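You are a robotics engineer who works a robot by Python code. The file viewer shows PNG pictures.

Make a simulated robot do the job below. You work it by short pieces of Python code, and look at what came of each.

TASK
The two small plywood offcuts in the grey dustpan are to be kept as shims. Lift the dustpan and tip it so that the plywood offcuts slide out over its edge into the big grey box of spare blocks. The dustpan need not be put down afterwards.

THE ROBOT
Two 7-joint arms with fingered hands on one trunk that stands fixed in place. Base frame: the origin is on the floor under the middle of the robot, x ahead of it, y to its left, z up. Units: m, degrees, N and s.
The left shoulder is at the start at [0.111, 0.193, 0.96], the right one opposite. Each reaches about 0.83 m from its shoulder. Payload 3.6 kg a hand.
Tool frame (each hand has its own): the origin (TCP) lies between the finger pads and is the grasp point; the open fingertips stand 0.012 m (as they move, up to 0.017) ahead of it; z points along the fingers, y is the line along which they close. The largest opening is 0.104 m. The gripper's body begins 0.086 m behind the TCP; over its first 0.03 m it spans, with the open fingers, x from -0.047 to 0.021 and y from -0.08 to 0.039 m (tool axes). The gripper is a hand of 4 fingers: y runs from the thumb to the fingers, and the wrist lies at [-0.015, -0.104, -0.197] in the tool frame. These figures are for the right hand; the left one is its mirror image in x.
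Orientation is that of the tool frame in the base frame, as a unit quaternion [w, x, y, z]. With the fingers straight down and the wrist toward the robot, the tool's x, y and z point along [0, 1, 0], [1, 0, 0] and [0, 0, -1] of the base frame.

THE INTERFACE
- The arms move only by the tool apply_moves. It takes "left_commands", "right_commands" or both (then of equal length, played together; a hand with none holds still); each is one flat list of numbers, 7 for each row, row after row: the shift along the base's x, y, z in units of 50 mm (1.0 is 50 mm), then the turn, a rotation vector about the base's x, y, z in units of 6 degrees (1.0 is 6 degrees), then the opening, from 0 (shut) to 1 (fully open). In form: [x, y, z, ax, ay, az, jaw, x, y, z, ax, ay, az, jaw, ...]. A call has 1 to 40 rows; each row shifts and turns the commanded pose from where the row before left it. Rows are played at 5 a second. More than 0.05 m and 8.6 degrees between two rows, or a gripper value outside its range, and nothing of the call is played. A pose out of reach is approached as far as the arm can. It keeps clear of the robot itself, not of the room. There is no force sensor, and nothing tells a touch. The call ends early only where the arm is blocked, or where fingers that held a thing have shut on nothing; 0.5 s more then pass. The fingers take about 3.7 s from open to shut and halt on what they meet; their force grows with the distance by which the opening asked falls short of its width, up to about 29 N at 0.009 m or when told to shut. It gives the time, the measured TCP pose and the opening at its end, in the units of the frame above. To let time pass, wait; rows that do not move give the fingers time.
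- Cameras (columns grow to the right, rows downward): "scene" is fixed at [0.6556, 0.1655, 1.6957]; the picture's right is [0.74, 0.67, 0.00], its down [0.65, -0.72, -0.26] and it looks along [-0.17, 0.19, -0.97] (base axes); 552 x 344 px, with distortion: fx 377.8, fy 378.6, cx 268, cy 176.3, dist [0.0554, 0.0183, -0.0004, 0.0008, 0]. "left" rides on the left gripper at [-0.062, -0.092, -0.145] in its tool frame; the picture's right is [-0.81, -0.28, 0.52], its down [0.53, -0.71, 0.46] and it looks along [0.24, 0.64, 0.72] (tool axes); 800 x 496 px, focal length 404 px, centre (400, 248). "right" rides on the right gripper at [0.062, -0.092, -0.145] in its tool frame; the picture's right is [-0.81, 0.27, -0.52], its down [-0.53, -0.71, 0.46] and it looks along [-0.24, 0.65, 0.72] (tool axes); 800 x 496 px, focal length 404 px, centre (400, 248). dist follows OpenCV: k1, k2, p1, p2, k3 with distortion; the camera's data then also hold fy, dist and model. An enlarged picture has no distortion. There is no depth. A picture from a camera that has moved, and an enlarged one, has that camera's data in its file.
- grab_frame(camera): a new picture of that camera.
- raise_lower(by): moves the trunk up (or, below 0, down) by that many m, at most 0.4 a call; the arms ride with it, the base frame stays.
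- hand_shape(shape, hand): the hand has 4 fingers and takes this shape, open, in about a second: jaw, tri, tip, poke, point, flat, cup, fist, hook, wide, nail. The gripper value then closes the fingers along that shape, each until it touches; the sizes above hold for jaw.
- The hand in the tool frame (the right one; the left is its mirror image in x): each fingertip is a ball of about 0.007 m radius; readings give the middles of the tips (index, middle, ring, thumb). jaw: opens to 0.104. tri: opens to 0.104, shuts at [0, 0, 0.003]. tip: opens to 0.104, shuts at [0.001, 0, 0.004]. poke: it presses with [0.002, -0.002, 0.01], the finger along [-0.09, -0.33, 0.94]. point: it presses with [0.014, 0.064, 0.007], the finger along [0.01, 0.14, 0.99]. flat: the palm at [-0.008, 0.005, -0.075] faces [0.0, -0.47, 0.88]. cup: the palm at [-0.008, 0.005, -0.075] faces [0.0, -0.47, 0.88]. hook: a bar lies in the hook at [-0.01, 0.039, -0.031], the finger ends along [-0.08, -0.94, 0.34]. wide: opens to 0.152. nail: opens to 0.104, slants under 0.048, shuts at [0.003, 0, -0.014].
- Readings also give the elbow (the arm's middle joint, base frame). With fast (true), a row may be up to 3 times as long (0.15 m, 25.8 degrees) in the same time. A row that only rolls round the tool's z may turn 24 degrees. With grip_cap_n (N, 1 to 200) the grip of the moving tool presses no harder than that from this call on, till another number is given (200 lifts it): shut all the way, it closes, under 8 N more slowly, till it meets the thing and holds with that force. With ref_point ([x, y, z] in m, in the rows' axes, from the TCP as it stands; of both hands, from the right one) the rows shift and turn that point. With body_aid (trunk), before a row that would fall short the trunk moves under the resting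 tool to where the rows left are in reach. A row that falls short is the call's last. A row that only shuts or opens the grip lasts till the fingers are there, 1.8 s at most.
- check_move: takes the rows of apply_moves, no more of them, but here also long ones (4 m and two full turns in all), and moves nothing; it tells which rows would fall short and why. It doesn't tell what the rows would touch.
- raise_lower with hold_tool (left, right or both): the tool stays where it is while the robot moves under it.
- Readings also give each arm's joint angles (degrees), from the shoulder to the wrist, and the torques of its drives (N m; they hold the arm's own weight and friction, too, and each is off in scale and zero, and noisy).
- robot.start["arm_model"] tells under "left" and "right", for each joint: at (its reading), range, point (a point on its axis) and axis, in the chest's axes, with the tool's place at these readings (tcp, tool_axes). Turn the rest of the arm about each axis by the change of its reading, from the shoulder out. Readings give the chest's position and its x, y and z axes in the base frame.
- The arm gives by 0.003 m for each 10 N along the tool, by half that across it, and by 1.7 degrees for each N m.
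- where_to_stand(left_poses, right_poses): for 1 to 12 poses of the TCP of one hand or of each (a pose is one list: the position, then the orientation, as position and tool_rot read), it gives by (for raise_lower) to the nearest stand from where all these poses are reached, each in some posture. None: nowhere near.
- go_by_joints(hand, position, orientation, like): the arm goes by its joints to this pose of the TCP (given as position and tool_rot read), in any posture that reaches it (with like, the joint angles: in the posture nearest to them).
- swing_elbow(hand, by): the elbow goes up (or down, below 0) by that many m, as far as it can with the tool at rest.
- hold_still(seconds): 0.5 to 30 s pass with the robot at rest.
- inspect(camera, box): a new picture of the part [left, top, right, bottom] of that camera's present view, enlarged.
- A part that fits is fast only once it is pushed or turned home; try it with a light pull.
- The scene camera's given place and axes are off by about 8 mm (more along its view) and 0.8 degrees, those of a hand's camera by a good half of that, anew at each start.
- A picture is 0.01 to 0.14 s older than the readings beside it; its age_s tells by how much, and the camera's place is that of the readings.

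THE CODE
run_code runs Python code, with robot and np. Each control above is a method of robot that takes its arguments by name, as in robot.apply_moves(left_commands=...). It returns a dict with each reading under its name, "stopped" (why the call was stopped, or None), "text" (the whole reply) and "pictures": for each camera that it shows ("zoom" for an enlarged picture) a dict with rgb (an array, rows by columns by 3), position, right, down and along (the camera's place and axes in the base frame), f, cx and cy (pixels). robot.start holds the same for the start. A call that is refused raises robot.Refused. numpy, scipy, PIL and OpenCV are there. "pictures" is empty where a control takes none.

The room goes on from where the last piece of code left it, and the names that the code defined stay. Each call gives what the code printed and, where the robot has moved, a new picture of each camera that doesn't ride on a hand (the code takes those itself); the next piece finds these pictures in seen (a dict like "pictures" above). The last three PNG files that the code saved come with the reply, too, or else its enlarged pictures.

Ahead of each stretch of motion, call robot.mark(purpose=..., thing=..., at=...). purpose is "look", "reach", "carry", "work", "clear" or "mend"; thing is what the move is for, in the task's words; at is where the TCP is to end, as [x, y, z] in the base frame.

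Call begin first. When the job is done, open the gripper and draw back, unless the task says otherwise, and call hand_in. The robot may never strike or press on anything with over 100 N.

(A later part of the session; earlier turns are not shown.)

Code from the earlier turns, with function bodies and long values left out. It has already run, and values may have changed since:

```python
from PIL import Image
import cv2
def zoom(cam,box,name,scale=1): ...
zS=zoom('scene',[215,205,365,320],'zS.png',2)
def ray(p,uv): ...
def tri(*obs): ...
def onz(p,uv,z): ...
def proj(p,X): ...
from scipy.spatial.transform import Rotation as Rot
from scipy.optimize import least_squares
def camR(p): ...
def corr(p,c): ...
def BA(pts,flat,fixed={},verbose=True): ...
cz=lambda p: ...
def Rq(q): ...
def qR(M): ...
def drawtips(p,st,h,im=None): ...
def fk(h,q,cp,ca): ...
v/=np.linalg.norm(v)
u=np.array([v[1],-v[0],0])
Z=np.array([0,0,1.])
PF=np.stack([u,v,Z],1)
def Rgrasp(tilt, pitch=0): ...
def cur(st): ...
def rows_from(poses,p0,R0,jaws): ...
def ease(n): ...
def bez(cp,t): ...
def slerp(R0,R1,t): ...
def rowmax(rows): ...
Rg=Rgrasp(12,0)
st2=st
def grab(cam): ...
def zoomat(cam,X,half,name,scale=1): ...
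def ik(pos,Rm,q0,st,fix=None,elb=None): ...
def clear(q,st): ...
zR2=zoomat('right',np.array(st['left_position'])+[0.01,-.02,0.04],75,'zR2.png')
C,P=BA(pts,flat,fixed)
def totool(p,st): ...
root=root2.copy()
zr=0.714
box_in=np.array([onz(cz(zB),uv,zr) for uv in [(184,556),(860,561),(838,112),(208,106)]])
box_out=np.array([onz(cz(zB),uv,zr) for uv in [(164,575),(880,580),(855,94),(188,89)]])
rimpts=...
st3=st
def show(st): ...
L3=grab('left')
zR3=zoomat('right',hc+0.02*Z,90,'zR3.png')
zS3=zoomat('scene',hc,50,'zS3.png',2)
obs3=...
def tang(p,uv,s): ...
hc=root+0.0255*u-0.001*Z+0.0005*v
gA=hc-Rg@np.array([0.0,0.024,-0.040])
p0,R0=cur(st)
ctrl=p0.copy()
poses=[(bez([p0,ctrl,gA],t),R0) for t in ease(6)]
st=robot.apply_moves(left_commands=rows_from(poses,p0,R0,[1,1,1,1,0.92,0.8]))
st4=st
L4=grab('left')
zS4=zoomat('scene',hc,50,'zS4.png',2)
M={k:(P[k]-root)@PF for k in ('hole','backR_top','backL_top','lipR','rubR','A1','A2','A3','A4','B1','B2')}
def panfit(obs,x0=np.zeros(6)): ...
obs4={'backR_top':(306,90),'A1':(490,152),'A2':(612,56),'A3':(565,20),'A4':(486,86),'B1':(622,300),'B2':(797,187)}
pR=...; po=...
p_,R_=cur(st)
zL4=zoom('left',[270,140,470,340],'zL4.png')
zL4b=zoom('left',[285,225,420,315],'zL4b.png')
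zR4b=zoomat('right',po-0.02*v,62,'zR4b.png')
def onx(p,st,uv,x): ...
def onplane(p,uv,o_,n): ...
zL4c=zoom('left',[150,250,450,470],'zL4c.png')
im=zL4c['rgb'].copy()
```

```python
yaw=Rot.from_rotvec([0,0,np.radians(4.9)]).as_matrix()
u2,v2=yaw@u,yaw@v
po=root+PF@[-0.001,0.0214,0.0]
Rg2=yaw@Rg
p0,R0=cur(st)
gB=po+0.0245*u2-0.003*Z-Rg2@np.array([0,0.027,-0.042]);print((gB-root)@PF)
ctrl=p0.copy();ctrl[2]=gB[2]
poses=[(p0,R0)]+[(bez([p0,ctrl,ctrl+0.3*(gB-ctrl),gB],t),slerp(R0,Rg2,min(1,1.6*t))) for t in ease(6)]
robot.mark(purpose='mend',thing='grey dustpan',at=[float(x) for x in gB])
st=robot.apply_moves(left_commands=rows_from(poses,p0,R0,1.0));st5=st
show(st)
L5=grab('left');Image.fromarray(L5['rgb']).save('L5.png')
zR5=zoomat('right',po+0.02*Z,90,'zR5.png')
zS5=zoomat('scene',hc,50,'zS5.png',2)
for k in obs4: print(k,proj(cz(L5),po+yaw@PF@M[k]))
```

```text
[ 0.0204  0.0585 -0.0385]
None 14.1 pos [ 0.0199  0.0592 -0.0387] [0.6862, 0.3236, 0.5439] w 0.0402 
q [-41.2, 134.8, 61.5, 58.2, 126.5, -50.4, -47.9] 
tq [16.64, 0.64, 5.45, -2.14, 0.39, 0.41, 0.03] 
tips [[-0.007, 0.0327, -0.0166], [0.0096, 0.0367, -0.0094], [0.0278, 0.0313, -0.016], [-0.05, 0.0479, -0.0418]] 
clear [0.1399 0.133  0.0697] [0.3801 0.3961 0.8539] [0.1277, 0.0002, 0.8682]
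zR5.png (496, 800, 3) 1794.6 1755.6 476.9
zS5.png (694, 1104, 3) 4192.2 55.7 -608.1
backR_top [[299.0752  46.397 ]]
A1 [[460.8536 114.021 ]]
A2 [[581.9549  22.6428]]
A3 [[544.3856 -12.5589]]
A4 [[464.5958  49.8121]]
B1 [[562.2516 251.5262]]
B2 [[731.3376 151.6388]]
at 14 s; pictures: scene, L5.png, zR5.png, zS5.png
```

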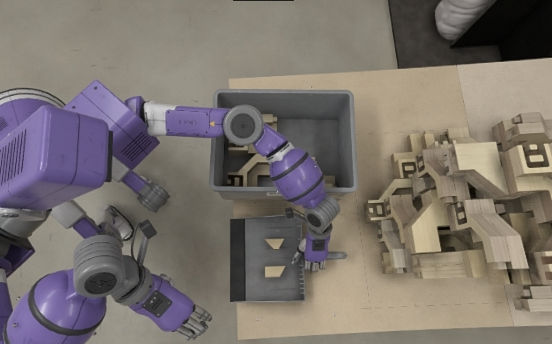

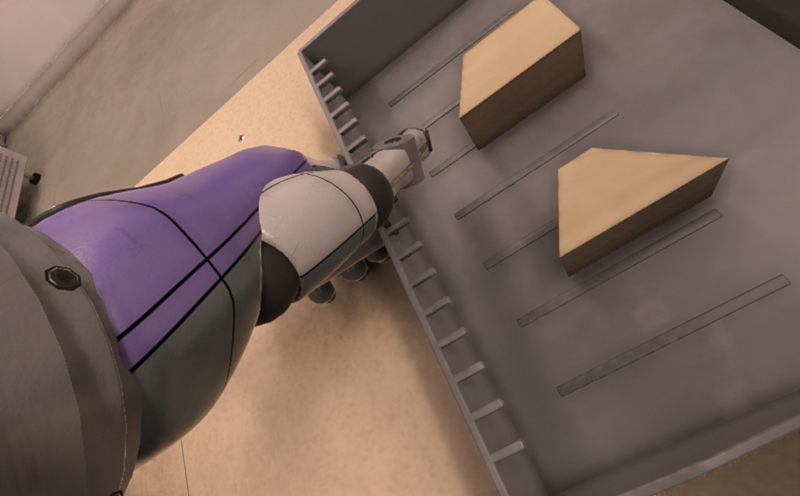

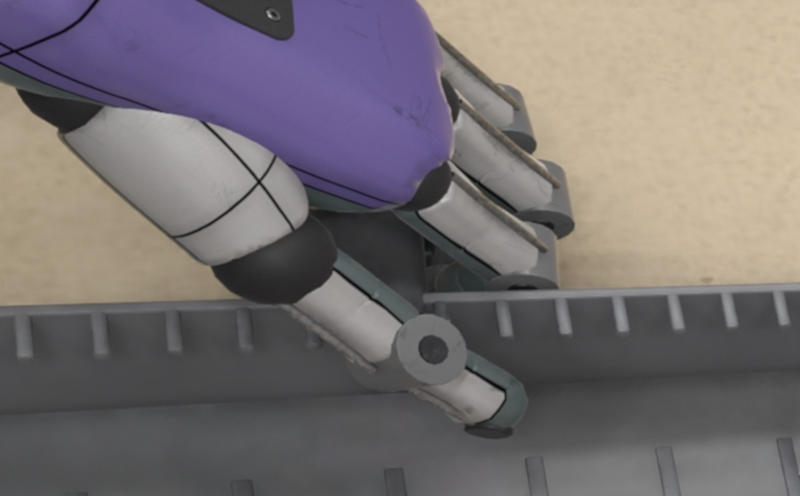

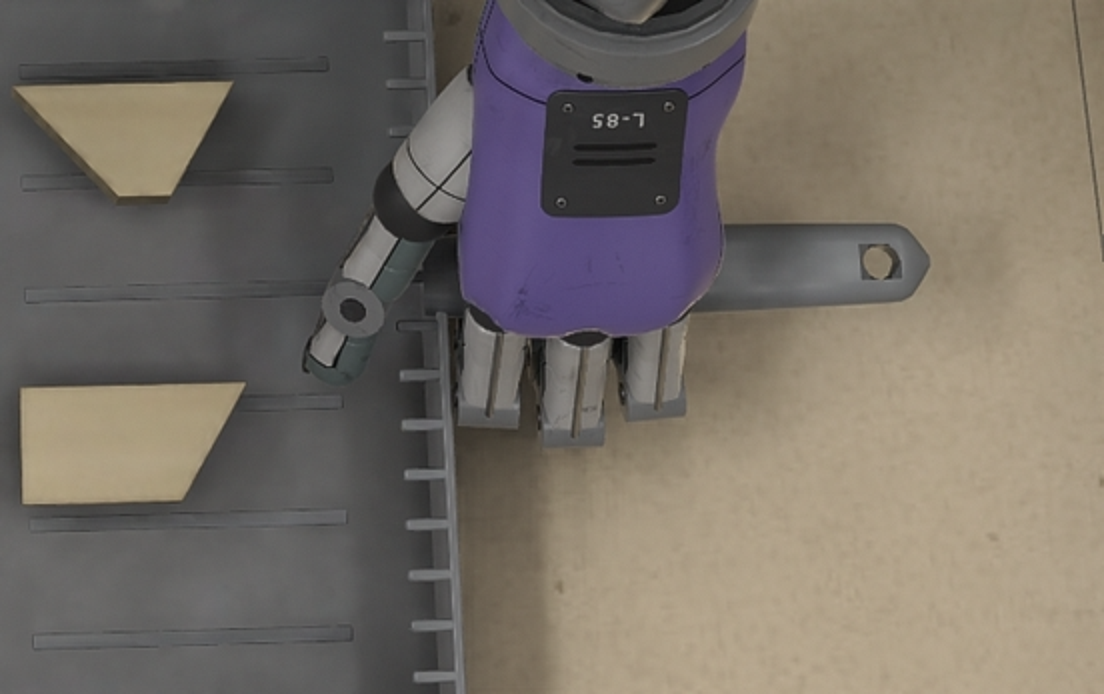

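```python
robot.mark(purpose='reach',thing='grey dustpan',at=[float(x) for x in gB])
st=robot.apply_moves(left_commands=[0,0,0,0,0,0,0]*2);st6=st
show(st)
L6=grab('left');Image.fromarray(L6['rgb']).save('L6.png')
zR6=zoomat('right',po+0.02*Z,90,'zR6.png')
zS6=zoom('scene',[215,205,365,320],'zS6.png',2);zS6['cam']='scene'
```

```text
None 16.0 pos [ 0.0199  0.0589 -0.0391] [0.6863, 0.3234, 0.5435] w 0.021 
q [-41.3, 134.8, 61.5, 58.2, 126.5, -50.4, -47.9] 
tq [17.98, -0.43, 5.65, -2.03, 0.38, 0.4, 0.02] 
tips [[-0.0088, 0.0158, -0.0273], [0.0105, 0.009, -0.0335], [0.0267, 0.0088, -0.0314], [-0.0405, 0.052, -0.0432]] 
clear [0.1396 0.1324 0.0689] [0.3802 0.3961 0.8535] [0.1278, 0.0002, 0.8682]
zR6.png (496, 800, 3) 1794.6 1755.6 476.9
zS6.png (694, 1104, 3) 2303.0 419.5 -173.7
at 16 s; pictures: scene, L6.png, zR6.png, zS6.png
```

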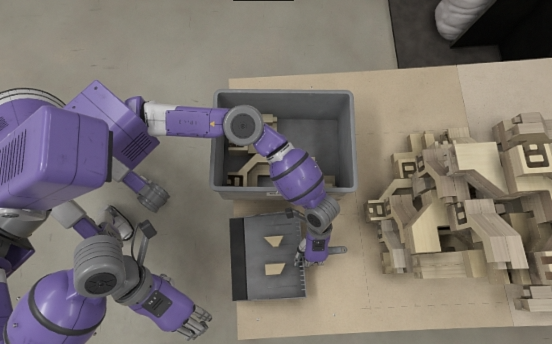

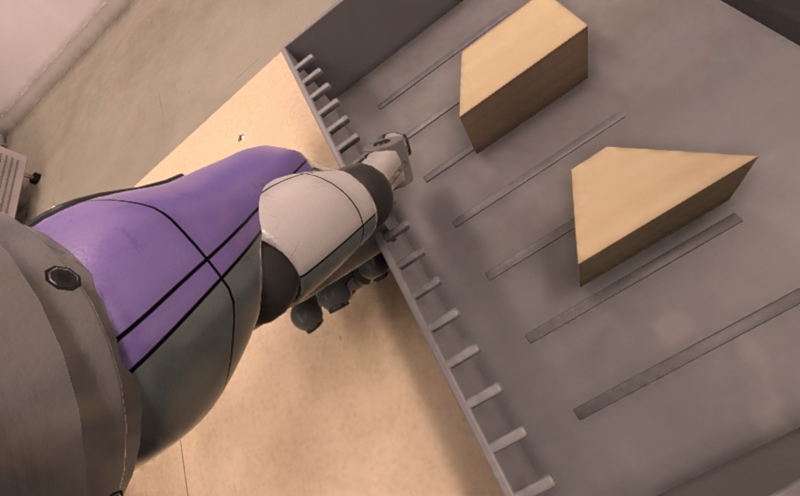

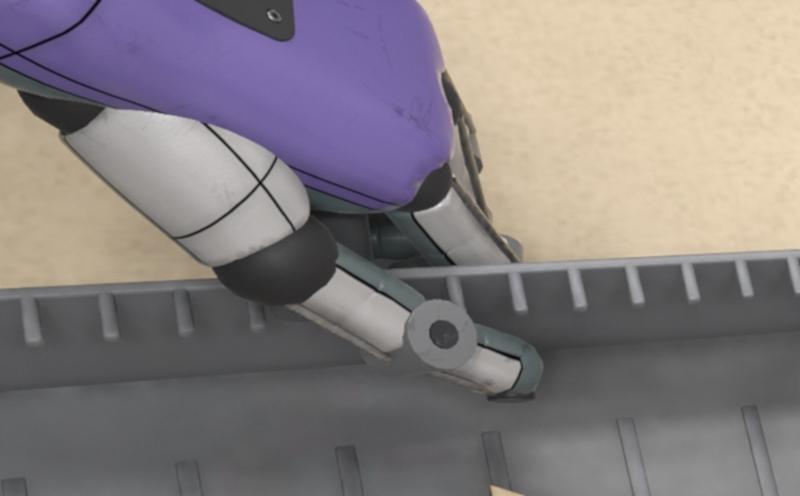

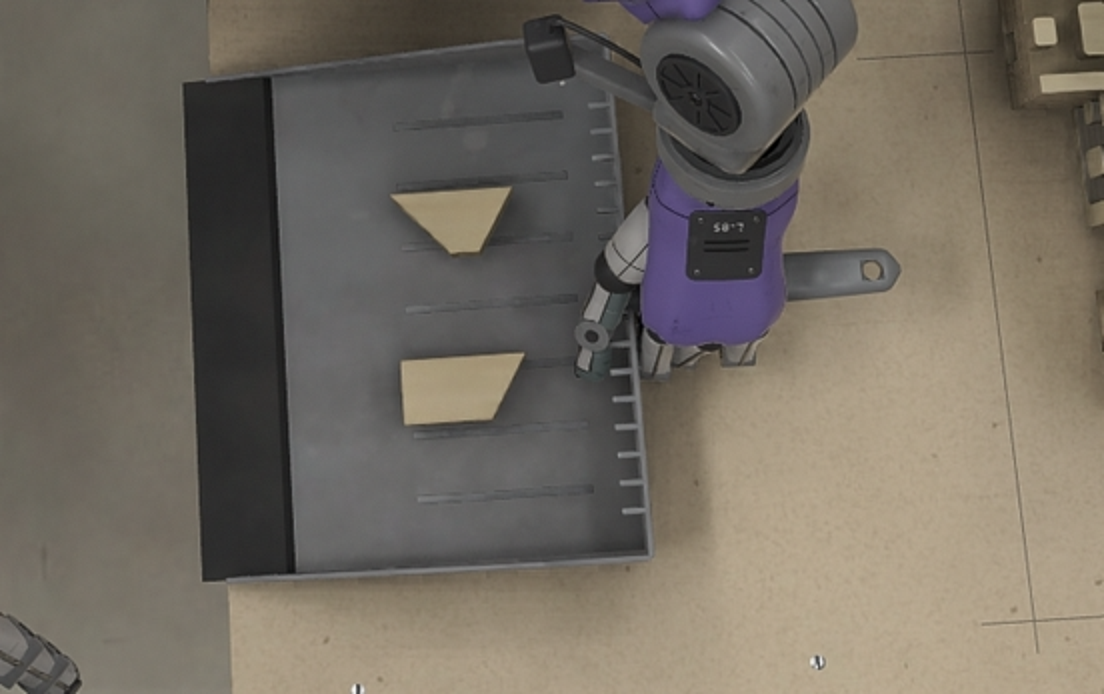

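```python
obsL6={'backR_top':(281,48),'A1':(460,116),'A2':(588,26),'A4':(461,51),'B1':(579,263),'B2':(757,156)}
obsS6={'hole':(871,270),'backR_top':(653,557),'lipR':(202,581),'lipL':(183,84),'rubR':(296,573),'A1':(524,353),'A2':(401,361),'A3':(404,424),'A4':(492,419),'B1':(512,187),'B2':(390,195)}
po,pR=panfit([(L6,obsL6),(zS6,obsS6)])
p_,R_=cur(st)
tp,tR=R_.T@(po-p_),R_.T@pR   # pan in tool
print(tp,tR)
bc=box_in.mean(0);bu=(box_in[1]-box_in[0]+box_in[2]-box_in[3]);bu/=np.linalg.norm(bu);bv=np.cross(Z,bu);BF=np.stack([bu,bv,Z],1)
print(bc,np.degrees(np.arctan2(bu[1],bu[0])),(box_in-bc)@BF,(box_out-bc)@BF)
panpts=np.array([[-0.215,0.121,-0.046],[-0.215,-0.121,-0.046],[0,0.121,-0.046],[0,-0.121,-0.046],[0,0.121,0],[0,-0.121,0],[0.125,0,0]])
lip=np.array([-0.215,0,-0.046])
print((po+panpts@pR.T-bc)@BF)
def tool_for(o,Rp):
    Rt=Rp@tR.T;return o-Rt@tp,Rt
def panR(tip,yw=0): return Rot.from_rotvec(Z*np.radians(yw)).as_matrix()@Rot.from_rotvec(-bv*np.radians(tip)).as_matrix()@BF
def tool_lip(l,tip,yw=0):
    Rp=panR(tip,yw);return tool_for(bc+BF@np.array(l)-Rp@lip,Rp)
sh=fk('left',st['left_joint angles'],st['chest position'],st['chest axes'])[2][1]
q=np.array(st['left_joint angles'])
for l,tip in (([-0.15,-0.32,-0.1],-4),([-0.15,-0.31,0.05],-4),([-0.15,-0.15,0.05],-4),([-0.15,-0.03,0.04],0),([-0.11,-0.01,0.03],15),([-0.08,0,0.02],25),([-0.04,0,0.02],35),([-0.02,0,0.02],45),([0,0,0.02],60)):
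    p,Rm=tool_lip(l,tip);w=p+Rm@[0.015,-.104,-.197]
    q,e=ik(p,Rm,q,st);print(l,tip,w,round(np.linalg.norm(w-sh),3),q.round(0),round(e,2))
```

```text
pan [-0.0024  0.0325  0.0119] [ 0.0268 -3.798   7.3522] rms 0.5599924010608683
[-0.0244  0.0137 -0.0549] [[ 0.9968 -0.0446 -0.0661]
 [-0.0571 -0.9779 -0.2013]
 [-0.0557  0.2044 -0.9773]]
[0.4423 0.4774 0.714 ] 41.26407223871395 [[-0.1888 -0.1381  0.    ]
 [ 0.1879 -0.1375  0.    ]
 [ 0.1884  0.1375  0.    ]
 [-0.1875  0.1381  0.    ]] [[-0.1994 -0.1491 -0.    ]
 [ 0.1985 -0.1483  0.    ]
 [ 0.1991  0.1495  0.    ]
 [-0.2     0.1492  0.    ]]
[[-0.1617 -0.1974 -0.18  ]
 [-0.1435 -0.4387 -0.1791]
 [ 0.0522 -0.1812 -0.1658]
 [ 0.0704 -0.4225 -0.1649]
 [ 0.0492 -0.1812 -0.1199]
 [ 0.0674 -0.4226 -0.119 ]
 [ 0.1827 -0.2925 -0.1112]]
[-0.15, -0.32, -0.1] -4 [0.6974 0.3877 0.8007] 0.591 [-44. 146.  68.  34. 135. -71. -59.] 0.0
[-0.15, -0.31, 0.05] -4 [0.6908 0.3952 0.9507] 0.593 [-28. 146.  67.  32. 134. -86. -54.] 0.0
[-0.15, -0.15, 0.05] -4 [0.5852 0.5154 0.9507] 0.557 [-19. 119.  65.  56. 127. -88. -56.] 0.0
[-0.15, -0.03, 0.04] 0 [0.4958 0.5966 0.9599] 0.547 [-11. 104.  66.  61. 117. -94. -63.] 0.0
[-0.11, -0.01, 0.03] 15 [0.4657 0.5968 1.0125] 0.542 [ -3. 102.  69.  63. 107. -92. -67.] 0.0
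[-0.08, 0, 0.02] 25 [0.4443 0.5913 1.0343] 0.532 [  1. 100.  72.  67. 100. -89. -68.] 0.0
[-0.04, 0, 0.02] 35 [0.4333 0.5817 1.0569] 0.527 [  4. 100.  73.  69.  95. -84. -70.] 0.0
[-0.02, 0, 0.02] 45 [0.4051 0.5569 1.0697] 0.498 [  7.  95.  76.  80.  88. -82. -67.] 0.0
[0, 0, 0.02] 60 [0.3536 0.5118 1.0698] 0.44 [ 11.  87.  80.  98.  79. -79. -64.] 0.0
at 16 s; pictures: none, as the robot has not moved
```

```python
p0,R0=cur(st)
o1=po+0.04*Z-0.006*bv-0.003*bu;Rp1=panR(-1,3)
poses=[tool_for(po+(o1-po)*t,slerp(pR,Rp1,t)) for t in ease(5)]
rows=rows_from(poses,p0,R0,0.0);print(rowmax(rows),robot.check_move(left_commands=rows)['text'])
robot.mark(purpose='carry',thing='grey dustpan',at=[float(x) for x in tool_lip([-0.11,0,0.035],8)[0]])
st=robot.apply_moves(left_commands=rows);st7=st
show(st)
L7=grab('left');Image.fromarray(L7['rgb']).save('L7.png')
R7=grab('right');Image.fromarray(R7['rgb']).save('R7.png')
zS7=zoom('scene',[215,205,365,320],'zS7.png',2);zS7['cam']='scene'
for k in obsS6: print(k,proj(cz(zS7),o1+Rp1@M[k]))
```

```text
(5, np.float64(0.011630967893721221), np.float64(1.4722629666010016)) every row is in reach
left fingertips at the last pose, as now bent (base frame): [[0.694, 0.293, 0.605], [0.704, 0.311, 0.613], [0.716, 0.323, 0.61], [0.696, 0.244, 0.617]]
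None 17.5 pos [ 0.0144  0.0532 -0.    ] [0.6855, 0.3155, 0.5826] w 0.0117 
q [-38.9, 136.5, 63.6, 53.6, 130.2, -59.9, -49.4] 
tq [17.91, 0.84, 5.81, -2.4, 0.68, 0.06, 0.09] 
tips [[-0.0067, 0.0066, -0.0359], [0.0102, 0.0037, -0.0422], [0.0273, 0.0035, -0.0451], [-0.049, 0.048, -0.0408]] 
clear [0.1474 0.147  0.1022] [0.3863 0.3886 0.865 ] [0.1279, 0.0002, 0.8682]
zS7.png (694, 1104, 3) 2303.0 419.5 -173.7
hole [[881.5781 284.5694]]
backR_top [[648.5378 577.1454]]
lipR [[169.0325 590.9559]]
lipL [[161.7352  68.2659]]
rubR [[267.8715 583.8748]]
A1 [[518.7997 359.8553]]
A2 [[388.7261 365.627 ]]
A3 [[390.2965 430.8447]]
A4 [[482.9195 426.3223]]
B1 [[507.6652 186.4362]]
B2 [[380.9043 191.527 ]]
at 18 s; pictures: scene, L7.png, R7.png, zS7.png
```

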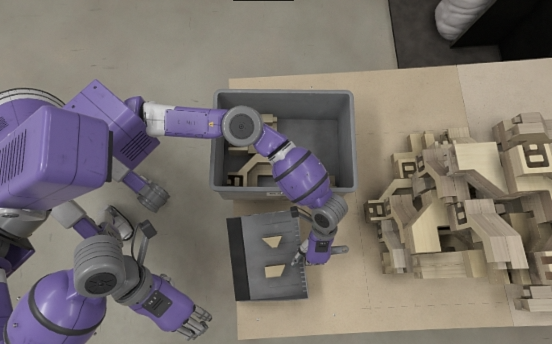

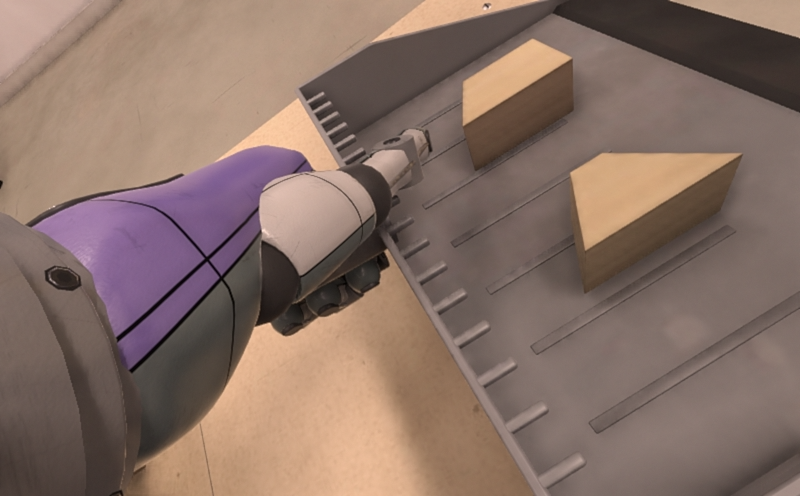

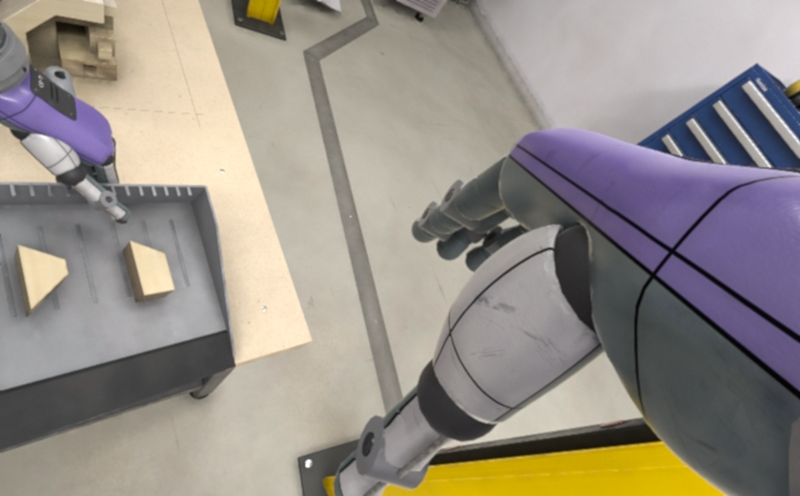

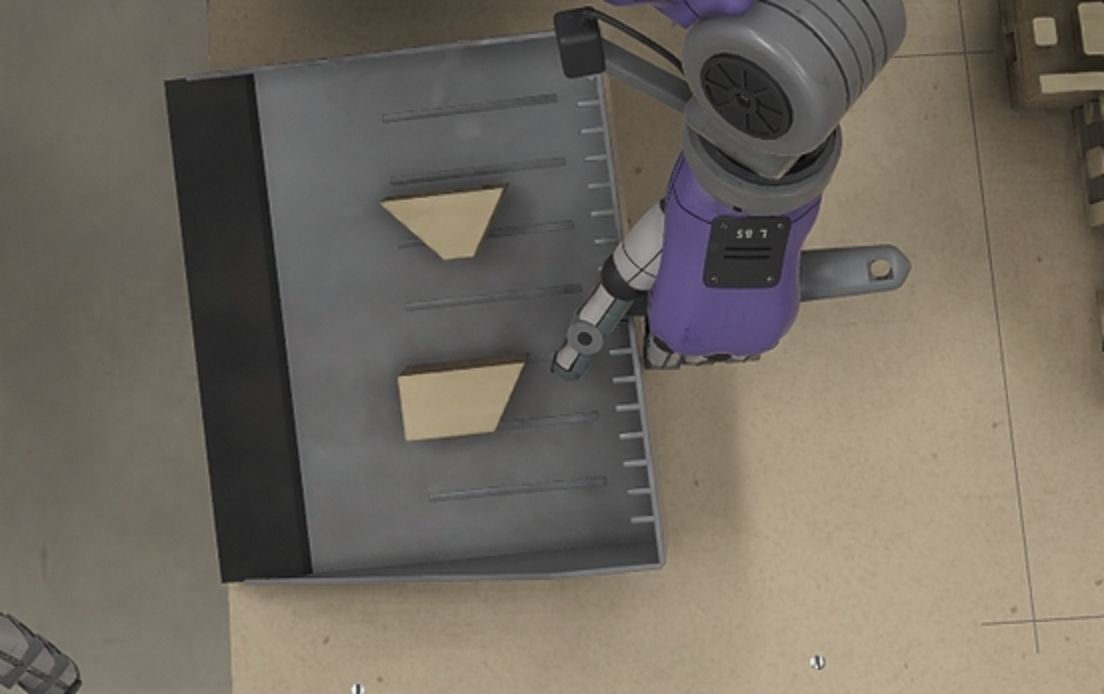

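```python
obsL7={'backR_top':(296,88),'A1':(463,127),'A2':(573,58),'A3':(532,38),'A4':(463,80),'B1':(585,251),'B2':(742,154),'rubR':(552,12)}
obsS7={'hole':(880,268),'backR_top':(665,568),'lipR':(222,582),'lipL':(164,81),'rubR':(313,573),'A1':(524,362),'A2':(398,376),'A3':(406,440),'A4':(495,431),'B1':(503,187),'B2':(380,203)}
po,pR=panfit([(L7,obsL7),(zS7,obsS7),(R7,{'backR_top':(206,186),'lipR':(236,366),'rubR':(226,330)})])
p_,R_=cur(st)
tp,tR=R_.T@(po-p_),R_.T@pR
print(tp,tR,Rot.from_matrix(BF.T@pR).as_euler('ZYX',degrees=True))
print((po+panpts@pR.T-bc)@BF+[0,0,zr])
print('tips in pan',(np.array(st['left_fingertips'])@R_.T+p_-po)@pR)
print('table edge',[(onz(cz(zS7),uv,0.537)-bc)@BF for uv in [(208,10),(232,680)]])
zL7=zoom('left',[250,200,420,350],'zL7.png');zL7['cam']='left'
zR7=zoomat('right',po+0.02*Z,90,'zR7.png')
zR7b=zoom('right',[130,290,300,400],'zR7b.png')
```

```text
pan [-0.0073  0.0264  0.0562] [11.6179 -8.3266 10.1208] rms 2.4457623022937107
[-0.0279  0.014  -0.0581] [[ 0.9651 -0.1444 -0.2185]
 [-0.1464 -0.9892  0.0072]
 [-0.2172  0.025  -0.9758]] [ 6.2555 -9.2559 10.9153]
[[-0.1683 -0.2037  0.5823]
 [-0.1351 -0.4391  0.537 ]
 [ 0.0426 -0.1806  0.6168]
 [ 0.0759 -0.416   0.5716]
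 [ 0.0364 -0.1901  0.6614]
 [ 0.0696 -0.4255  0.6162]
 [ 0.1756 -0.2943  0.6589]]
tips in pan [[ 0.0168  0.0048 -0.0264]
 [ 0.0349  0.0051 -0.0239]
 [ 0.052   0.0028 -0.0248]
 [-0.0291 -0.0301 -0.012 ]]
table edge [array([-0.1498, -0.1599, -0.177 ]), array([-0.1277, -0.4825, -0.177 ])]
zL7.png (496, 800, 3) 1335.2 614.9 158.7
zR7.png (496, 800, 3) 1788.2 1771.4 593.4
zR7b.png (496, 800, 3) 1820.7 1234.2 -189.4
at 18 s; pictures: zL7.png, zR7.png, zR7b.png
```

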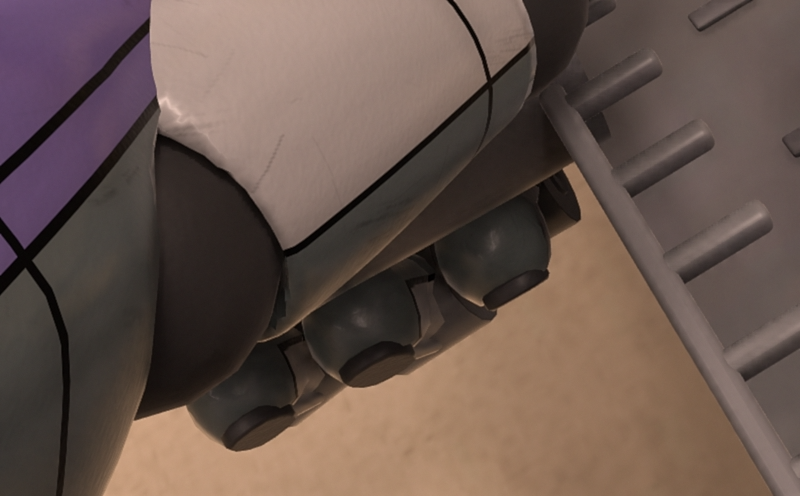

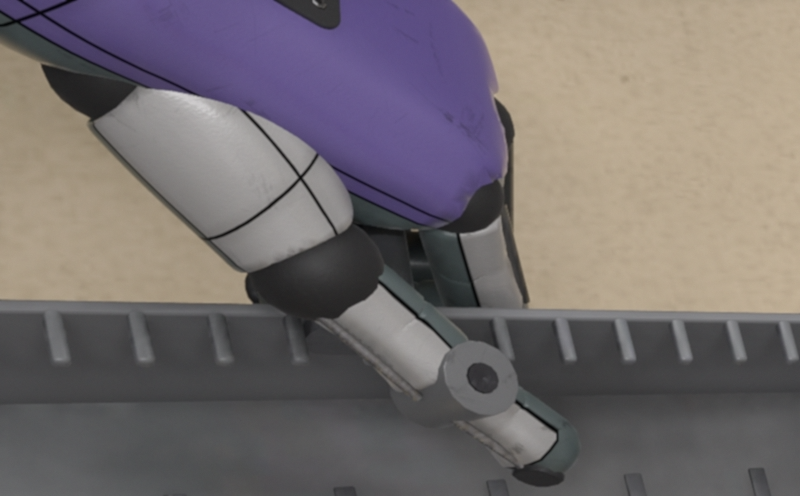

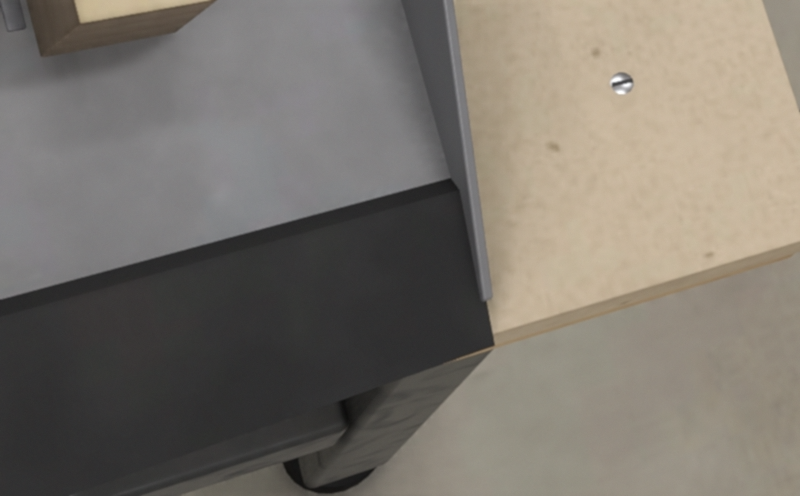

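```python
# extra features on the pan itself: ends of the floor ribs, from the first picture
ribsS=[((412,165),(580,176)),((409,227),(578,237)),((406,289),(576,299)),((401,351),(572,359)),(None,(568,424)),((392,476),(565,487)),((387,541),(563,552))]
ribsL3={'r0f':(None),'r0b':(609,453),'r1b':(570,387),'r1f':(756,299),'r3b':(506,282),'r3f':(658,194),'r2b':(535,331),'r4b':(479,238),'r5b':(457,199),'r6b':(436,164),'r6f':(556,85)}
for i,(f_,b_) in enumerate(ribsS):
    for nm,uv in (('f',f_),('b',b_)):
        k='r%d%s'%(i,nm)
        if uv and ribsL3.get(k):
            X,e=tri((cz(zS),uv),(cz(L3),ribsL3[k]));M[k]=(X-root)@PF;print(k,M[k],e)
own=lambda d:{k:w for k,w in d.items() if k[0] not in 'AB'}
oL={**own(obsL7),'r0b':(592,427),'r1b':(533,349),'r1f':(732,229),'r2b':(487,291),'r3b':(453,244),'r4b':(423,207)}
oS={**own(obsS7),'r0b':(557,98),'r1b':(565,161),'r1f':(391,180),'r2b':(573,225),'r3b':(581,289),'r3f':(405,306),'r5b':(597,416),'r6b':(606,480),'r6f':(428,497)}
po,pR=panfit([(L7,oL),(zS7,oS),(R7,{'backR_top':(206,186),'lipR':(236,366),'rubR':(226,330)})])
tp,tR=R_.T@(po-p_),R_.T@pR
print(tp,tR,Rot.from_matrix(BF.T@pR).as_euler('ZYX',degrees=True))
print((po+panpts@pR.T-bc)@BF+[0,0,zr])
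for k in ('A1','A2','B1','B2'): print(k,(tri((cz(L7),obsL7[k]),(cz(zS7),obsS7[k]))[0]-po)@pR-M[k])
q0=np.array(st['left_joint angles'])
for dz,yw in ((0.0,6),(0.012,6),(0.03,6),(0.19,6)):
    p,Rm=tool_for(po+dz*Z,panR(-1,yw));w=p+Rm@[0.015,-.104,-.197]
    q,e=ik(p,Rm,q0,st,fix=(2,63.5));print(dz,w,np.linalg.norm(w-sh),q.round(0),round(e,2),*clear(q,st))
```

```text
r0b [-0.0264  0.0866 -0.0117] [0.0004 0.0004]
r1f [-0.1082  0.0603 -0.0431] [0.0004 0.0004]
r1b [-0.0244  0.0599 -0.0404] [0.0005 0.0005]
r2b [-0.0237  0.03   -0.0445] [0.0003 0.0003]
r3f [-0.1086 -0.0001 -0.0451] [0.0006 0.0006]
r3b [-0.0242  0.0009 -0.043 ] [0.0001 0.0001]
r4b [-0.0242 -0.0301 -0.0441] [0.0004 0.0004]
r5b [-0.0246 -0.0597 -0.0434] [0.0001 0.0001]
r6f [-0.1092 -0.0901 -0.0463] [0.0001 0.0001]
r6b [-0.0245 -0.0897 -0.0424] [0.0001 0.0001]
pan [-0.0066  0.0282  0.0539] [11.0404 -7.7389 10.1824] rms 5.056783280247132
[-0.0268  0.0127 -0.0556] [[ 0.9674 -0.1431 -0.209 ]
 [-0.147  -0.9891 -0.0034]
 [-0.2063  0.034  -0.9779]] [ 6.4127 -8.6338 10.3719]
[[-0.1681 -0.2028  0.581 ]
 [-0.135  -0.4386  0.538 ]
 [ 0.0431 -0.1791  0.6133]
 [ 0.0762 -0.4149  0.5702]
 [ 0.0373 -0.188   0.6581]
 [ 0.0704 -0.4239  0.615 ]
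 [ 0.1767 -0.2921  0.6553]]
A1 [-0.0022 -0.0017  0.0055]
A2 [-0.0006 -0.0016  0.0045]
B1 [ 0.0004 -0.0006  0.0031]
B2 [ 0.0015 -0.0008  0.0028]
0.0 [0.6681 0.4193 0.7649] 0.5798543844446199 [-44. 138.  64.  43. 151. -64. -65.] 0.0 [0.1314 0.127  0.0653] [0.3914 0.382  0.8421]
0.012 [0.6681 0.4193 0.7769] 0.5781339984049445 [-43. 137.  64.  44. 150. -65. -63.] 0.0 [0.1362 0.1353 0.0757] [0.3896 0.3846 0.8487]
0.03 [0.6681 0.4193 0.7949] 0.5760127077936279 [-40. 137.  64.  46. 149. -65. -62.] 0.0 [0.1429 0.1472 0.0917] [0.3872 0.3877 0.8583]
0.19 [0.6681 0.4193 0.9549] 0.5818145284942088 [-24. 139.  64.  42. 146. -80. -52.] 0.0 [0.1875 0.2294 0.2354] [0.3825 0.3788 0.9296]
at 18 s; pictures: none, as the robot has not moved
```

```python
for i in range(7):
    M['r%db'%i]=np.array([-0.0243,0.09-0.03*i,-0.0435]);M['r%df'%i]=np.array([-0.1087,0.09-0.03*i,-0.0435])
po,pR=panfit([(L7,oL),(zS7,oS),(R7,{'backR_top':(206,186),'lipR':(236,366),'rubR':(226,330)})])
tp,tR=R_.T@(po-p_),R_.T@pR
print(tp,Rot.from_matrix(BF.T@pR).as_euler('ZYX',degrees=True),((po+panpts@pR.T-bc)@BF+[0,0,zr])[1])
p0,R0=cur(st)
o1=po+0.022*Z-0.004*bv;Rp1=panR(-1,6)
poses=[tool_for(po+(o1-po)*t,slerp(pR,Rp1,t)) for t in ease(6)]
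rows=rows_from(poses,p0,R0,0.0);ck=robot.check_move(left_commands=rows)['text'];print(rowmax(rows),ck)
assert 'every row' in ck
st=robot.apply_moves(left_commands=rows);st8=st
show(st)
L8=grab('left');Image.fromarray(L8['rgb']).save('L8.png')
R8=grab('right');Image.fromarray(R8['rgb']).save('R8.png')
zS8=zoom('scene',[215,205,365,320],'zS8.png',2);zS8['cam']='scene'
for k in obsS6: print(k,proj(cz(zS8),o1+Rp1@M[k]))
```

```text
pan [-0.0069  0.0274  0.054 ] [11.563  -8.0877 10.2524] rms 0.8400257365645407
[-0.0273  0.0135 -0.0558] [ 6.4124 -9.0273 10.866 ] [-0.1347 -0.4387  0.5357]
(6, np.float64(0.005871577370233886), np.float64(3.5635453597370397)) every row is in reach
left fingertips at the last pose, as now bent (base frame): [[0.694, 0.292, 0.634], [0.706, 0.305, 0.635], [0.719, 0.317, 0.635], [0.689, 0.235, 0.649]]
None 19.2 pos [0.0044 0.0367 0.0149] [0.6879, 0.2964, 0.5975] w 0.0042 
q [-45.0, 136.2, 72.7, 45.2, 142.4, -66.4, -59.7] 
tq [18.43, 0.06, 5.96, -1.74, 1.35, -0.15, 0.26] 
tips [[-0.0075, -0.003, -0.0422], [0.01, -0.004, -0.0477], [0.0272, -0.0036, -0.0535], [-0.0494, 0.0477, -0.0422]] 
clear [0.1322 0.1343 0.0832] [0.3863 0.3886 0.8432] [0.1279, 0.0002, 0.8682]
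zS8.png (694, 1104, 3) 2303.0 419.5 -173.7
hole [[886.6001 273.7856]]
backR_top [[664.3896 585.9959]]
lipR [[174.1041 626.3894]]
lipL [[139.6665  90.6544]]
rubR [[275.1007 613.6135]]
A1 [[520.3083 370.3047]]
A2 [[387.5849 383.4299]]
A3 [[392.5946 450.2302]]
A4 [[487.1241 440.4303]]
B1 [[499.8486 193.3497]]
B2 [[370.509  205.4293]]
at 19 s; pictures: scene, L8.png, R8.png, zS8.png
```

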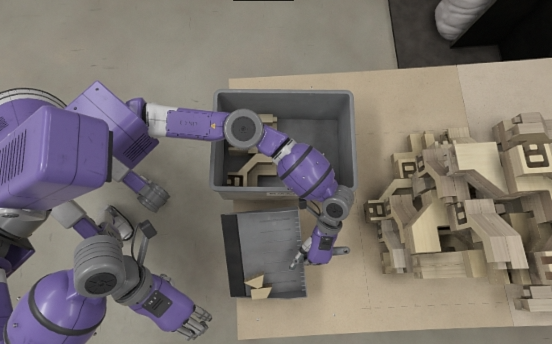

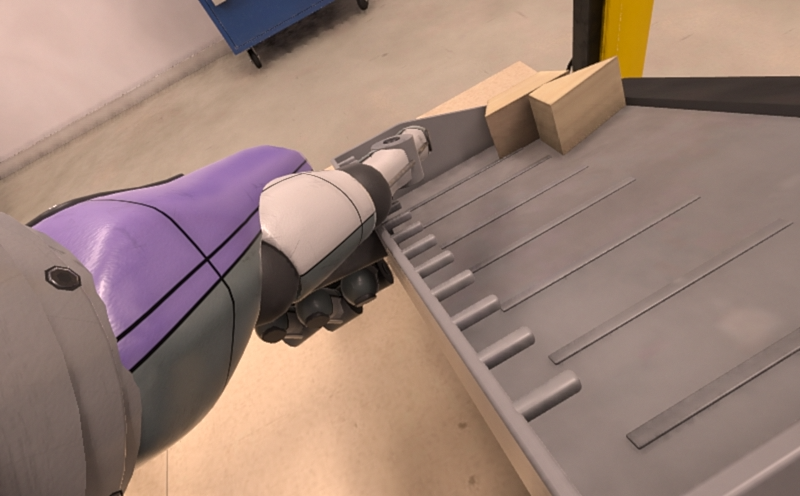

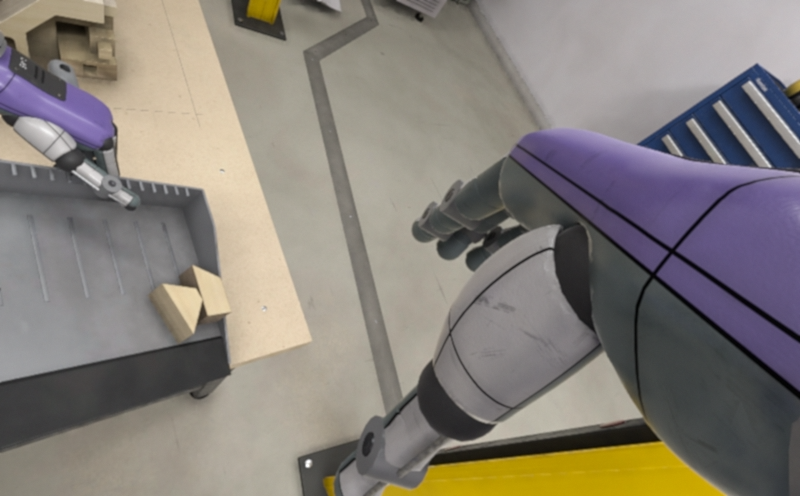

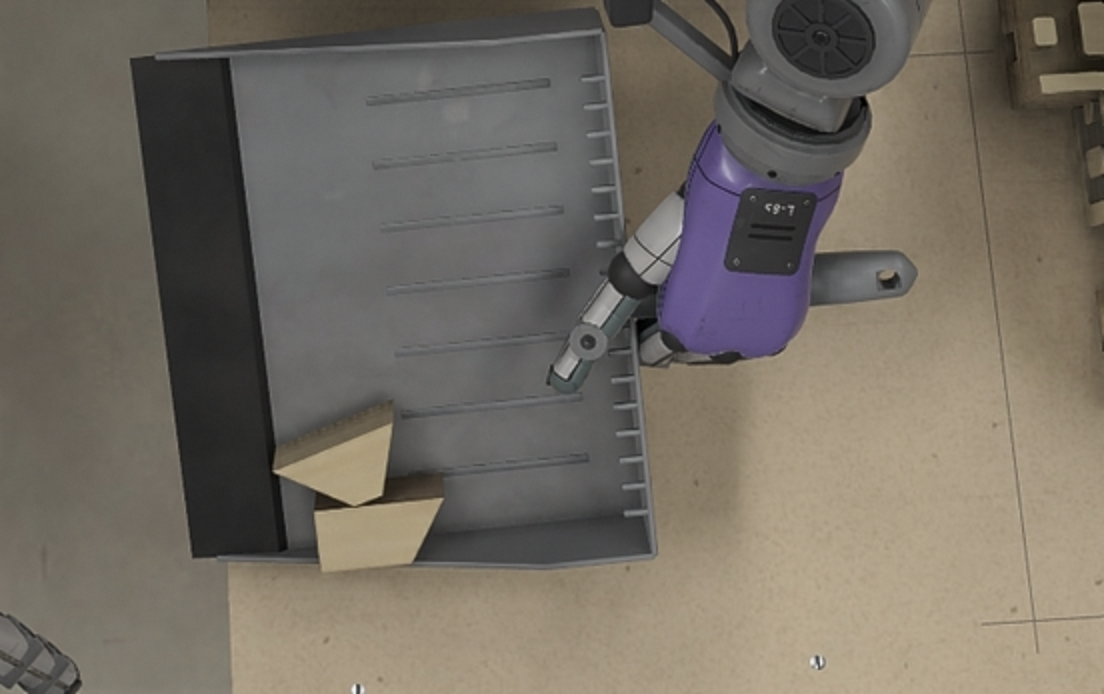

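```python
oL={'r0b':(632,442),'r1b':(553,360),'r1f':(788,222),'r2b':(503,308),'r2f':(698,197),'r3b':(470,272),'r3f':(633,179),'r4b':(445,246),'r4f':(586,166),'r5f':(548,156)}
oS={'hole':(888,279),'backR_top':(657,556),'backL_top':(605,31),'lipR':(193,557),'lipL':(130,59),'rubR':(287,550),'rubL':(229,57),'r0b':(550,83),'r0f':(366,101),'r1b':(557,147),'r1f':(373,165),'r2b':(563,210),'r3b':(569,272),'r3f':(388,290),'r4f':(395,352),'r5b':(582,397),'r6b':(589,457)}
oR={'backR_top':(204,189),'lipR':(231,374),'rubR':(222,336)}
po,pR=panfit([(L8,oL),(zS8,oS),(R8,oR)],np.array([0,.03,.07,.4,-.1,.17]))
p_,R_=cur(st)
tp,tR=R_.T@(po-p_),R_.T@pR
print(tp,tR,Rot.from_matrix(BF.T@pR).as_euler('ZYX',degrees=True))
print((po+panpts@pR.T-bc)@BF+[0,0,zr])
print('tips in pan',(np.array(st['left_fingertips'])@R_.T+p_-po)@pR)
print('palm normal in pan',tR.T@[0,-.47,.88],'palm pt',tR.T@(np.array([0.008,0.005,-0.075])-tp),'cam in pan',tR.T@(np.array([-0.062,-0.092,-0.145])-tp))
zL8=zoom('left',[240,200,420,360],'zL8.png');zL8['cam']='left'
zR8=zoomat('right',po+0.0*Z,90,'zR8.png')
zR8b=zoom('right',[120,250,320,400],'zR8b.png')
```

```text
pan [-0.0078  0.0262  0.0723] [21.3376 -0.5108  9.5618] rms 1.2238752072780403
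[-0.0253  0.0108 -0.0529] [[ 0.9516 -0.2351 -0.1979]
 [-0.1498 -0.9171  0.3694]
 [-0.2683 -0.3219 -0.908 ]] [ 6.2202 -2.2532 21.2047]
[[-0.1751 -0.2025  0.6473]
 [-0.1472 -0.4265  0.5599]
 [ 0.0385 -0.1793  0.6558]
 [ 0.0663 -0.4032  0.5683]
 [ 0.0386 -0.196   0.6986]
 [ 0.0665 -0.4199  0.6112]
 [ 0.1767 -0.2944  0.6598]]
tips in pan [[ 0.0161  0.005  -0.0183]
 [ 0.0344  0.0036 -0.0172]
 [ 0.0523  0.0011 -0.0152]
 [-0.0313 -0.0316  0.0087]]
palm normal in pan [-0.1657  0.1478 -0.9726] palm pt [0.0385 0.0046 0.0113] cam in pan [0.0052 0.1326 0.0529]
zL8.png (496, 800, 3) 1251.8 617.0 148.8
zR8.png (496, 800, 3) 1804.3 1787.4 585.4
zR8b.png (496, 800, 3) 1335.2 995.2 -6.6
at 19 s; pictures: zL8.png, zR8.png, zR8b.png
```

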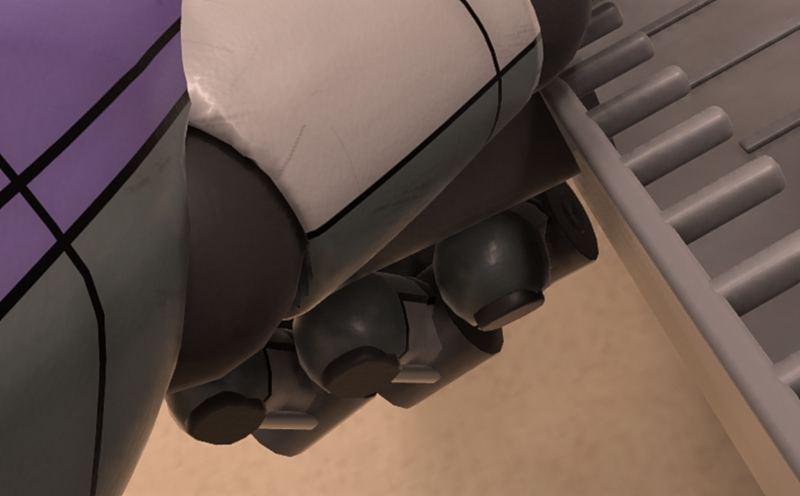

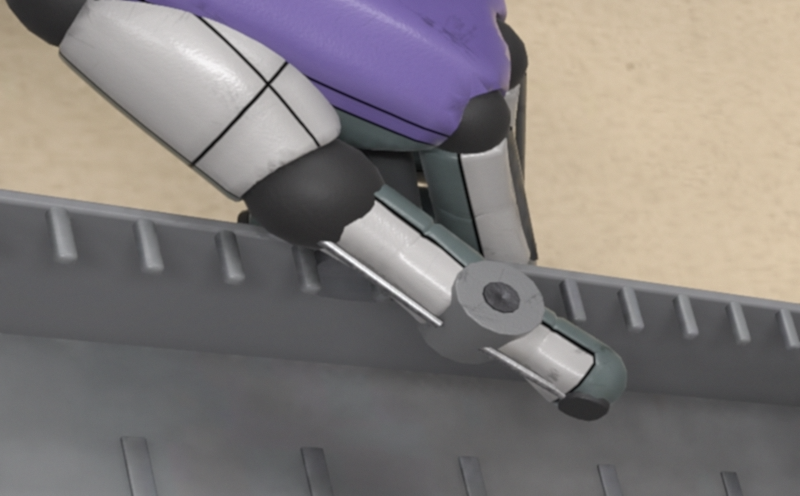

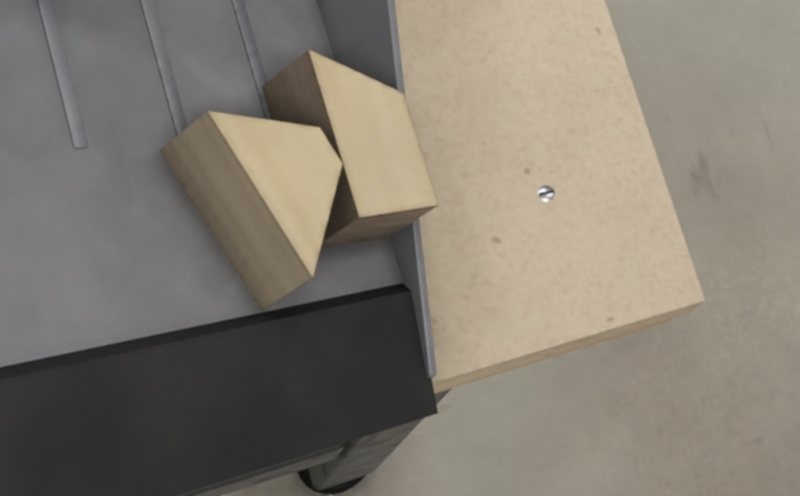

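```python
def panR(tip,yw=0,roll=0): return BF@Rot.from_euler('ZYX',[yw,-tip,roll],degrees=True).as_matrix()
def wallh(s): return np.interp(s,[-0.2,-0.05,0],[-0.04,0,0])
pe=[[s,sv*0.121,z] for s in np.linspace(-0.215,0,15) for sv in (1,-1) for z in (-0.046,wallh(s))]+[[s,y,z] for y in np.linspace(-.121,.121,15) for s,z in ((-0.215,-0.046),(0,0),(0,-0.046),(-0.1,-0.046))]
pe=np.array(pe)
def evalpose(o,Rp,q0,j3):
    p,Rm=tool_for(o,Rp);q,e=ik(p,Rm,q0,st,fix=(2,j3));ps=fk('left',q,st['chest position'],st['chest axes'])[2]
    W=o+pe@Rp.T
    seg=np.concatenate([np.linspace(ps[a],ps[b],20) for a,b in ((1,3),(3,4),(4,5))])
    return q,e,np.linalg.norm(ps[5]-ps[1]),clear(q,st)[0].min(),np.linalg.norm(seg[:,None]-W[None],axis=2).min(),np.linalg.norm(rimpts[:,None]-W[None],axis=2).min(),ps[3][2]
def Wb(x): return bc+BF@np.array(x,float)
def olip(l,Rp): return Wb(l)-Rp@lip
print((po-bc)@BF)
q0=np.array(st['left_joint angles'])
keys=[(po,pR),(Wb([0.048,-0.312,-0.01]),panR(-1,6,12)),(Wb([0.045,-0.312,0.04]),panR(-2,6,4)),(Wb([0.045,-0.30,0.095]),panR(-2,6,4)),(Wb([0.04,-0.15,0.1]),panR(-2,4,4)),(Wb([0.035,0.02,0.1]),panR(0,2,4))]
for l,tip in (([-0.13,0.045,0.04],15),([-0.09,0.05,0.035],25),([-0.06,0.05,0.03],35),([-0.04,0.05,0.03],45),([-0.02,0.05,0.03],60)):
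    Rp=panR(tip,0,4);keys.append((olip(l,Rp),Rp))
for o,Rp in keys:
    for j3 in (65,80,95):
        r=evalpose(o,Rp,q0,j3);print(r[0].round(0),np.array(r[1:]).round(3))
    q0=r[0];print()
print(robot.check_move(left_commands=rows_from([tool_for(*k) for k in keys[1:]],*cur(st),0.0))['text'])
```

```text
[ 0.0525 -0.3079 -0.0591]
[-42. 137.  65.  45. 149. -65. -62.] [0.    0.576 0.084 0.118 0.05  0.852]
[-48. 136.  80.  45. 136. -68. -58.] [0.    0.576 0.081 0.115 0.05  0.834]
[-54. 136.  95.  45. 125. -71. -55.] [0.    0.576 0.077 0.112 0.05  0.817]

[-39. 134.  65.  49. 158. -65. -65.] [0.    0.57  0.102 0.119 0.047 0.866]
[-45. 132.  80.  49. 145. -67. -60.] [0.    0.57  0.101 0.116 0.047 0.847]
[-51. 132.  95.  49. 134. -70. -56.] [0.    0.57  0.099 0.113 0.047 0.829]

[-34. 130.  65.  54. 163. -63. -67.] [0.    0.562 0.128 0.12  0.04  0.881]
[-41. 129.  80.  54. 152. -65. -62.] [0.    0.562 0.128 0.118 0.04  0.862]
[-48. 129.  95.  54. 141. -68. -57.] [0.    0.562 0.127 0.115 0.04  0.842]

[-28. 129.  65.  55. 161. -67. -61.] [0.    0.56  0.173 0.116 0.064 0.905]
[-35. 127.  80.  55. 150. -69. -57.] [0.    0.56  0.161 0.114 0.064 0.885]
[-42. 127.  95.  55. 139. -72. -52.] [0.    0.56  0.148 0.11  0.064 0.865]

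[-21. 109.  65.  63. 154. -80. -65.] [0.    0.543 0.168 0.104 0.054 0.893]
[-31. 108.  80.  63. 148. -82. -62.] [0.    0.543 0.158 0.101 0.054 0.878]
[-41. 108.  95.  63. 142. -84. -59.] [0.    0.543 0.147 0.098 0.054 0.864]

[ -15.   98.   65.   50.  147. -103.  -77.] [0.    0.568 0.158 0.079 0.047 0.876]
[ -27.   97.   80.   50.  143. -103.  -75.] [0.    0.568 0.153 0.076 0.047 0.87 ]
[ -39.   97.   95.   50.  141. -104.  -74.] [0.    0.568 0.148 0.072 0.047 0.863]

[ -10.  106.   65.   34.  141. -107.  -91.] [0.    0.591 0.178 0.087 0.046 0.906]
[ -18.  105.   80.   34.  134. -109.  -89.] [0.    0.591 0.173 0.084 0.046 0.898]
[ -26.  105.   95.   34.  128. -111.  -87.] [0.    0.591 0.168 0.078 0.046 0.891]

[  -8.  112.   65.   22.  139. -108. -101.] [0.    0.6   0.191 0.096 0.041 0.928]
[ -13.  112.   80.   22.  129. -110.  -99.] [0.    0.6   0.188 0.093 0.041 0.924]
[ -18.  111.   95.   22.  119. -112.  -98.] [0.    0.6   0.185 0.09  0.041 0.919]

[   1.  108.   65.   32.  133. -102. -101.] [0.    0.593 0.196 0.103 0.035 0.933]
[  -6.  107.   80.   32.  125. -104.  -99.] [0.    0.593 0.191 0.1   0.035 0.926]
[ -13.  107.   95.   32.  117. -106.  -98.] [0.    0.593 0.187 0.096 0.035 0.919]

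[ 13. 101.  65.  48. 124. -96. -98.] [0.    0.572 0.192 0.105 0.034 0.922]
[  3. 101.  80.  48. 120. -98. -96.] [0.    0.572 0.187 0.103 0.034 0.914]
[  -8.  101.   95.   48.  115. -100.  -95.] [0.    0.572 0.182 0.1   0.034 0.908]

[ 30.  91.  65.  70. 112. -92. -93.] [0.    0.525 0.166 0.105 0.033 0.881]
[ 15.  91.  80.  70. 112. -92. -93.] [0.    0.525 0.165 0.105 0.033 0.88 ]
[  0.  91.  95.  70. 111. -93. -93.] [0.    0.525 0.165 0.105 0.033 0.88 ]

every row is in reach
left fingertips at the last pose, as now bent (base frame): [[0.463, 0.563, 0.958], [0.469, 0.568, 0.975], [0.477, 0.57, 0.991], [0.453, 0.505, 0.929]]
at 19 s; pictures: scene
```

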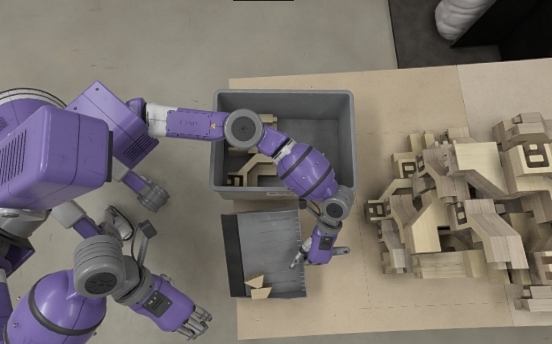

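```python
p0,R0=cur(st)
o1=Wb([0.045,-0.302,0.095]);Rp1=panR(-3,6,3)
poses=[tool_for(bez([po,Wb([0.047,-0.316,0.03]),o1],t),slerp(pR,Rp1,1-(1-t)**1.6)) for t in ease(13)]
rows=rows_from(poses,p0,R0,0.0);ck=robot.check_move(left_commands=rows)['text'];print(rowmax(rows),ck)
assert 'every row' in ck
robot.mark(purpose='carry',thing='grey dustpan',at=[float(x) for x in tool_for(*keys[5])[0]])
st=robot.apply_moves(left_commands=rows);st9=st
show(st)
L9=grab('left');Image.fromarray(L9['rgb']).save('L9.png')
R9=grab('right');Image.fromarray(R9['rgb']).save('R9.png')
zS9=zoom('scene',[195,190,385,344],'zS9.png',2);zS9['cam']='scene'
def pan_now(st):
    p_,R_=cur(st);return p_+R_@tp,R_@tR
o_,Rp_=pan_now(st)
for k in ('hole','backR_top','backL_top','lipR','lipL'): print(k,proj(cz(zS9),o_+Rp_@M[k]))
```

```text
(13, np.float64(0.01809403159381509), np.float64(2.5978186583331695)) every row is in reach
left fingertips at the last pose, as now bent (base frame): [[0.683, 0.294, 0.79], [0.695, 0.307, 0.791], [0.71, 0.318, 0.791], [0.678, 0.234, 0.818]]
None 22.2 pos [-0.0039  0.0224  0.1669] [0.6902, 0.28, 0.7495] w 0.0017 
q [-35.5, 127.4, 82.3, 54.1, 149.3, -70.1, -55.9] 
tq [17.51, 1.66, 6.74, -1.11, 1.58, 0.17, 0.39] 
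tips [[-0.007, -0.0064, -0.0443], [0.0101, -0.0082, -0.0525], [0.0272, -0.0081, -0.0573], [-0.0494, 0.0477, -0.0422]] 
clear [0.1531 0.1842 0.1765] [0.3546 0.423  0.8768] [0.1301, 0.0001, 0.8623]
zS9.png (694, 1104, 3) 1724.2 453.3 -61.7
hole [[845.834  238.6416]]
backR_top [[650.9633 506.9767]]
backL_top [[597.242   24.5605]]
lipR [[222.6321 537.2429]]
lipL [[194.6148  71.9847]]
at 22 s; pictures: scene, L9.png, R9.png, zS9.png
```

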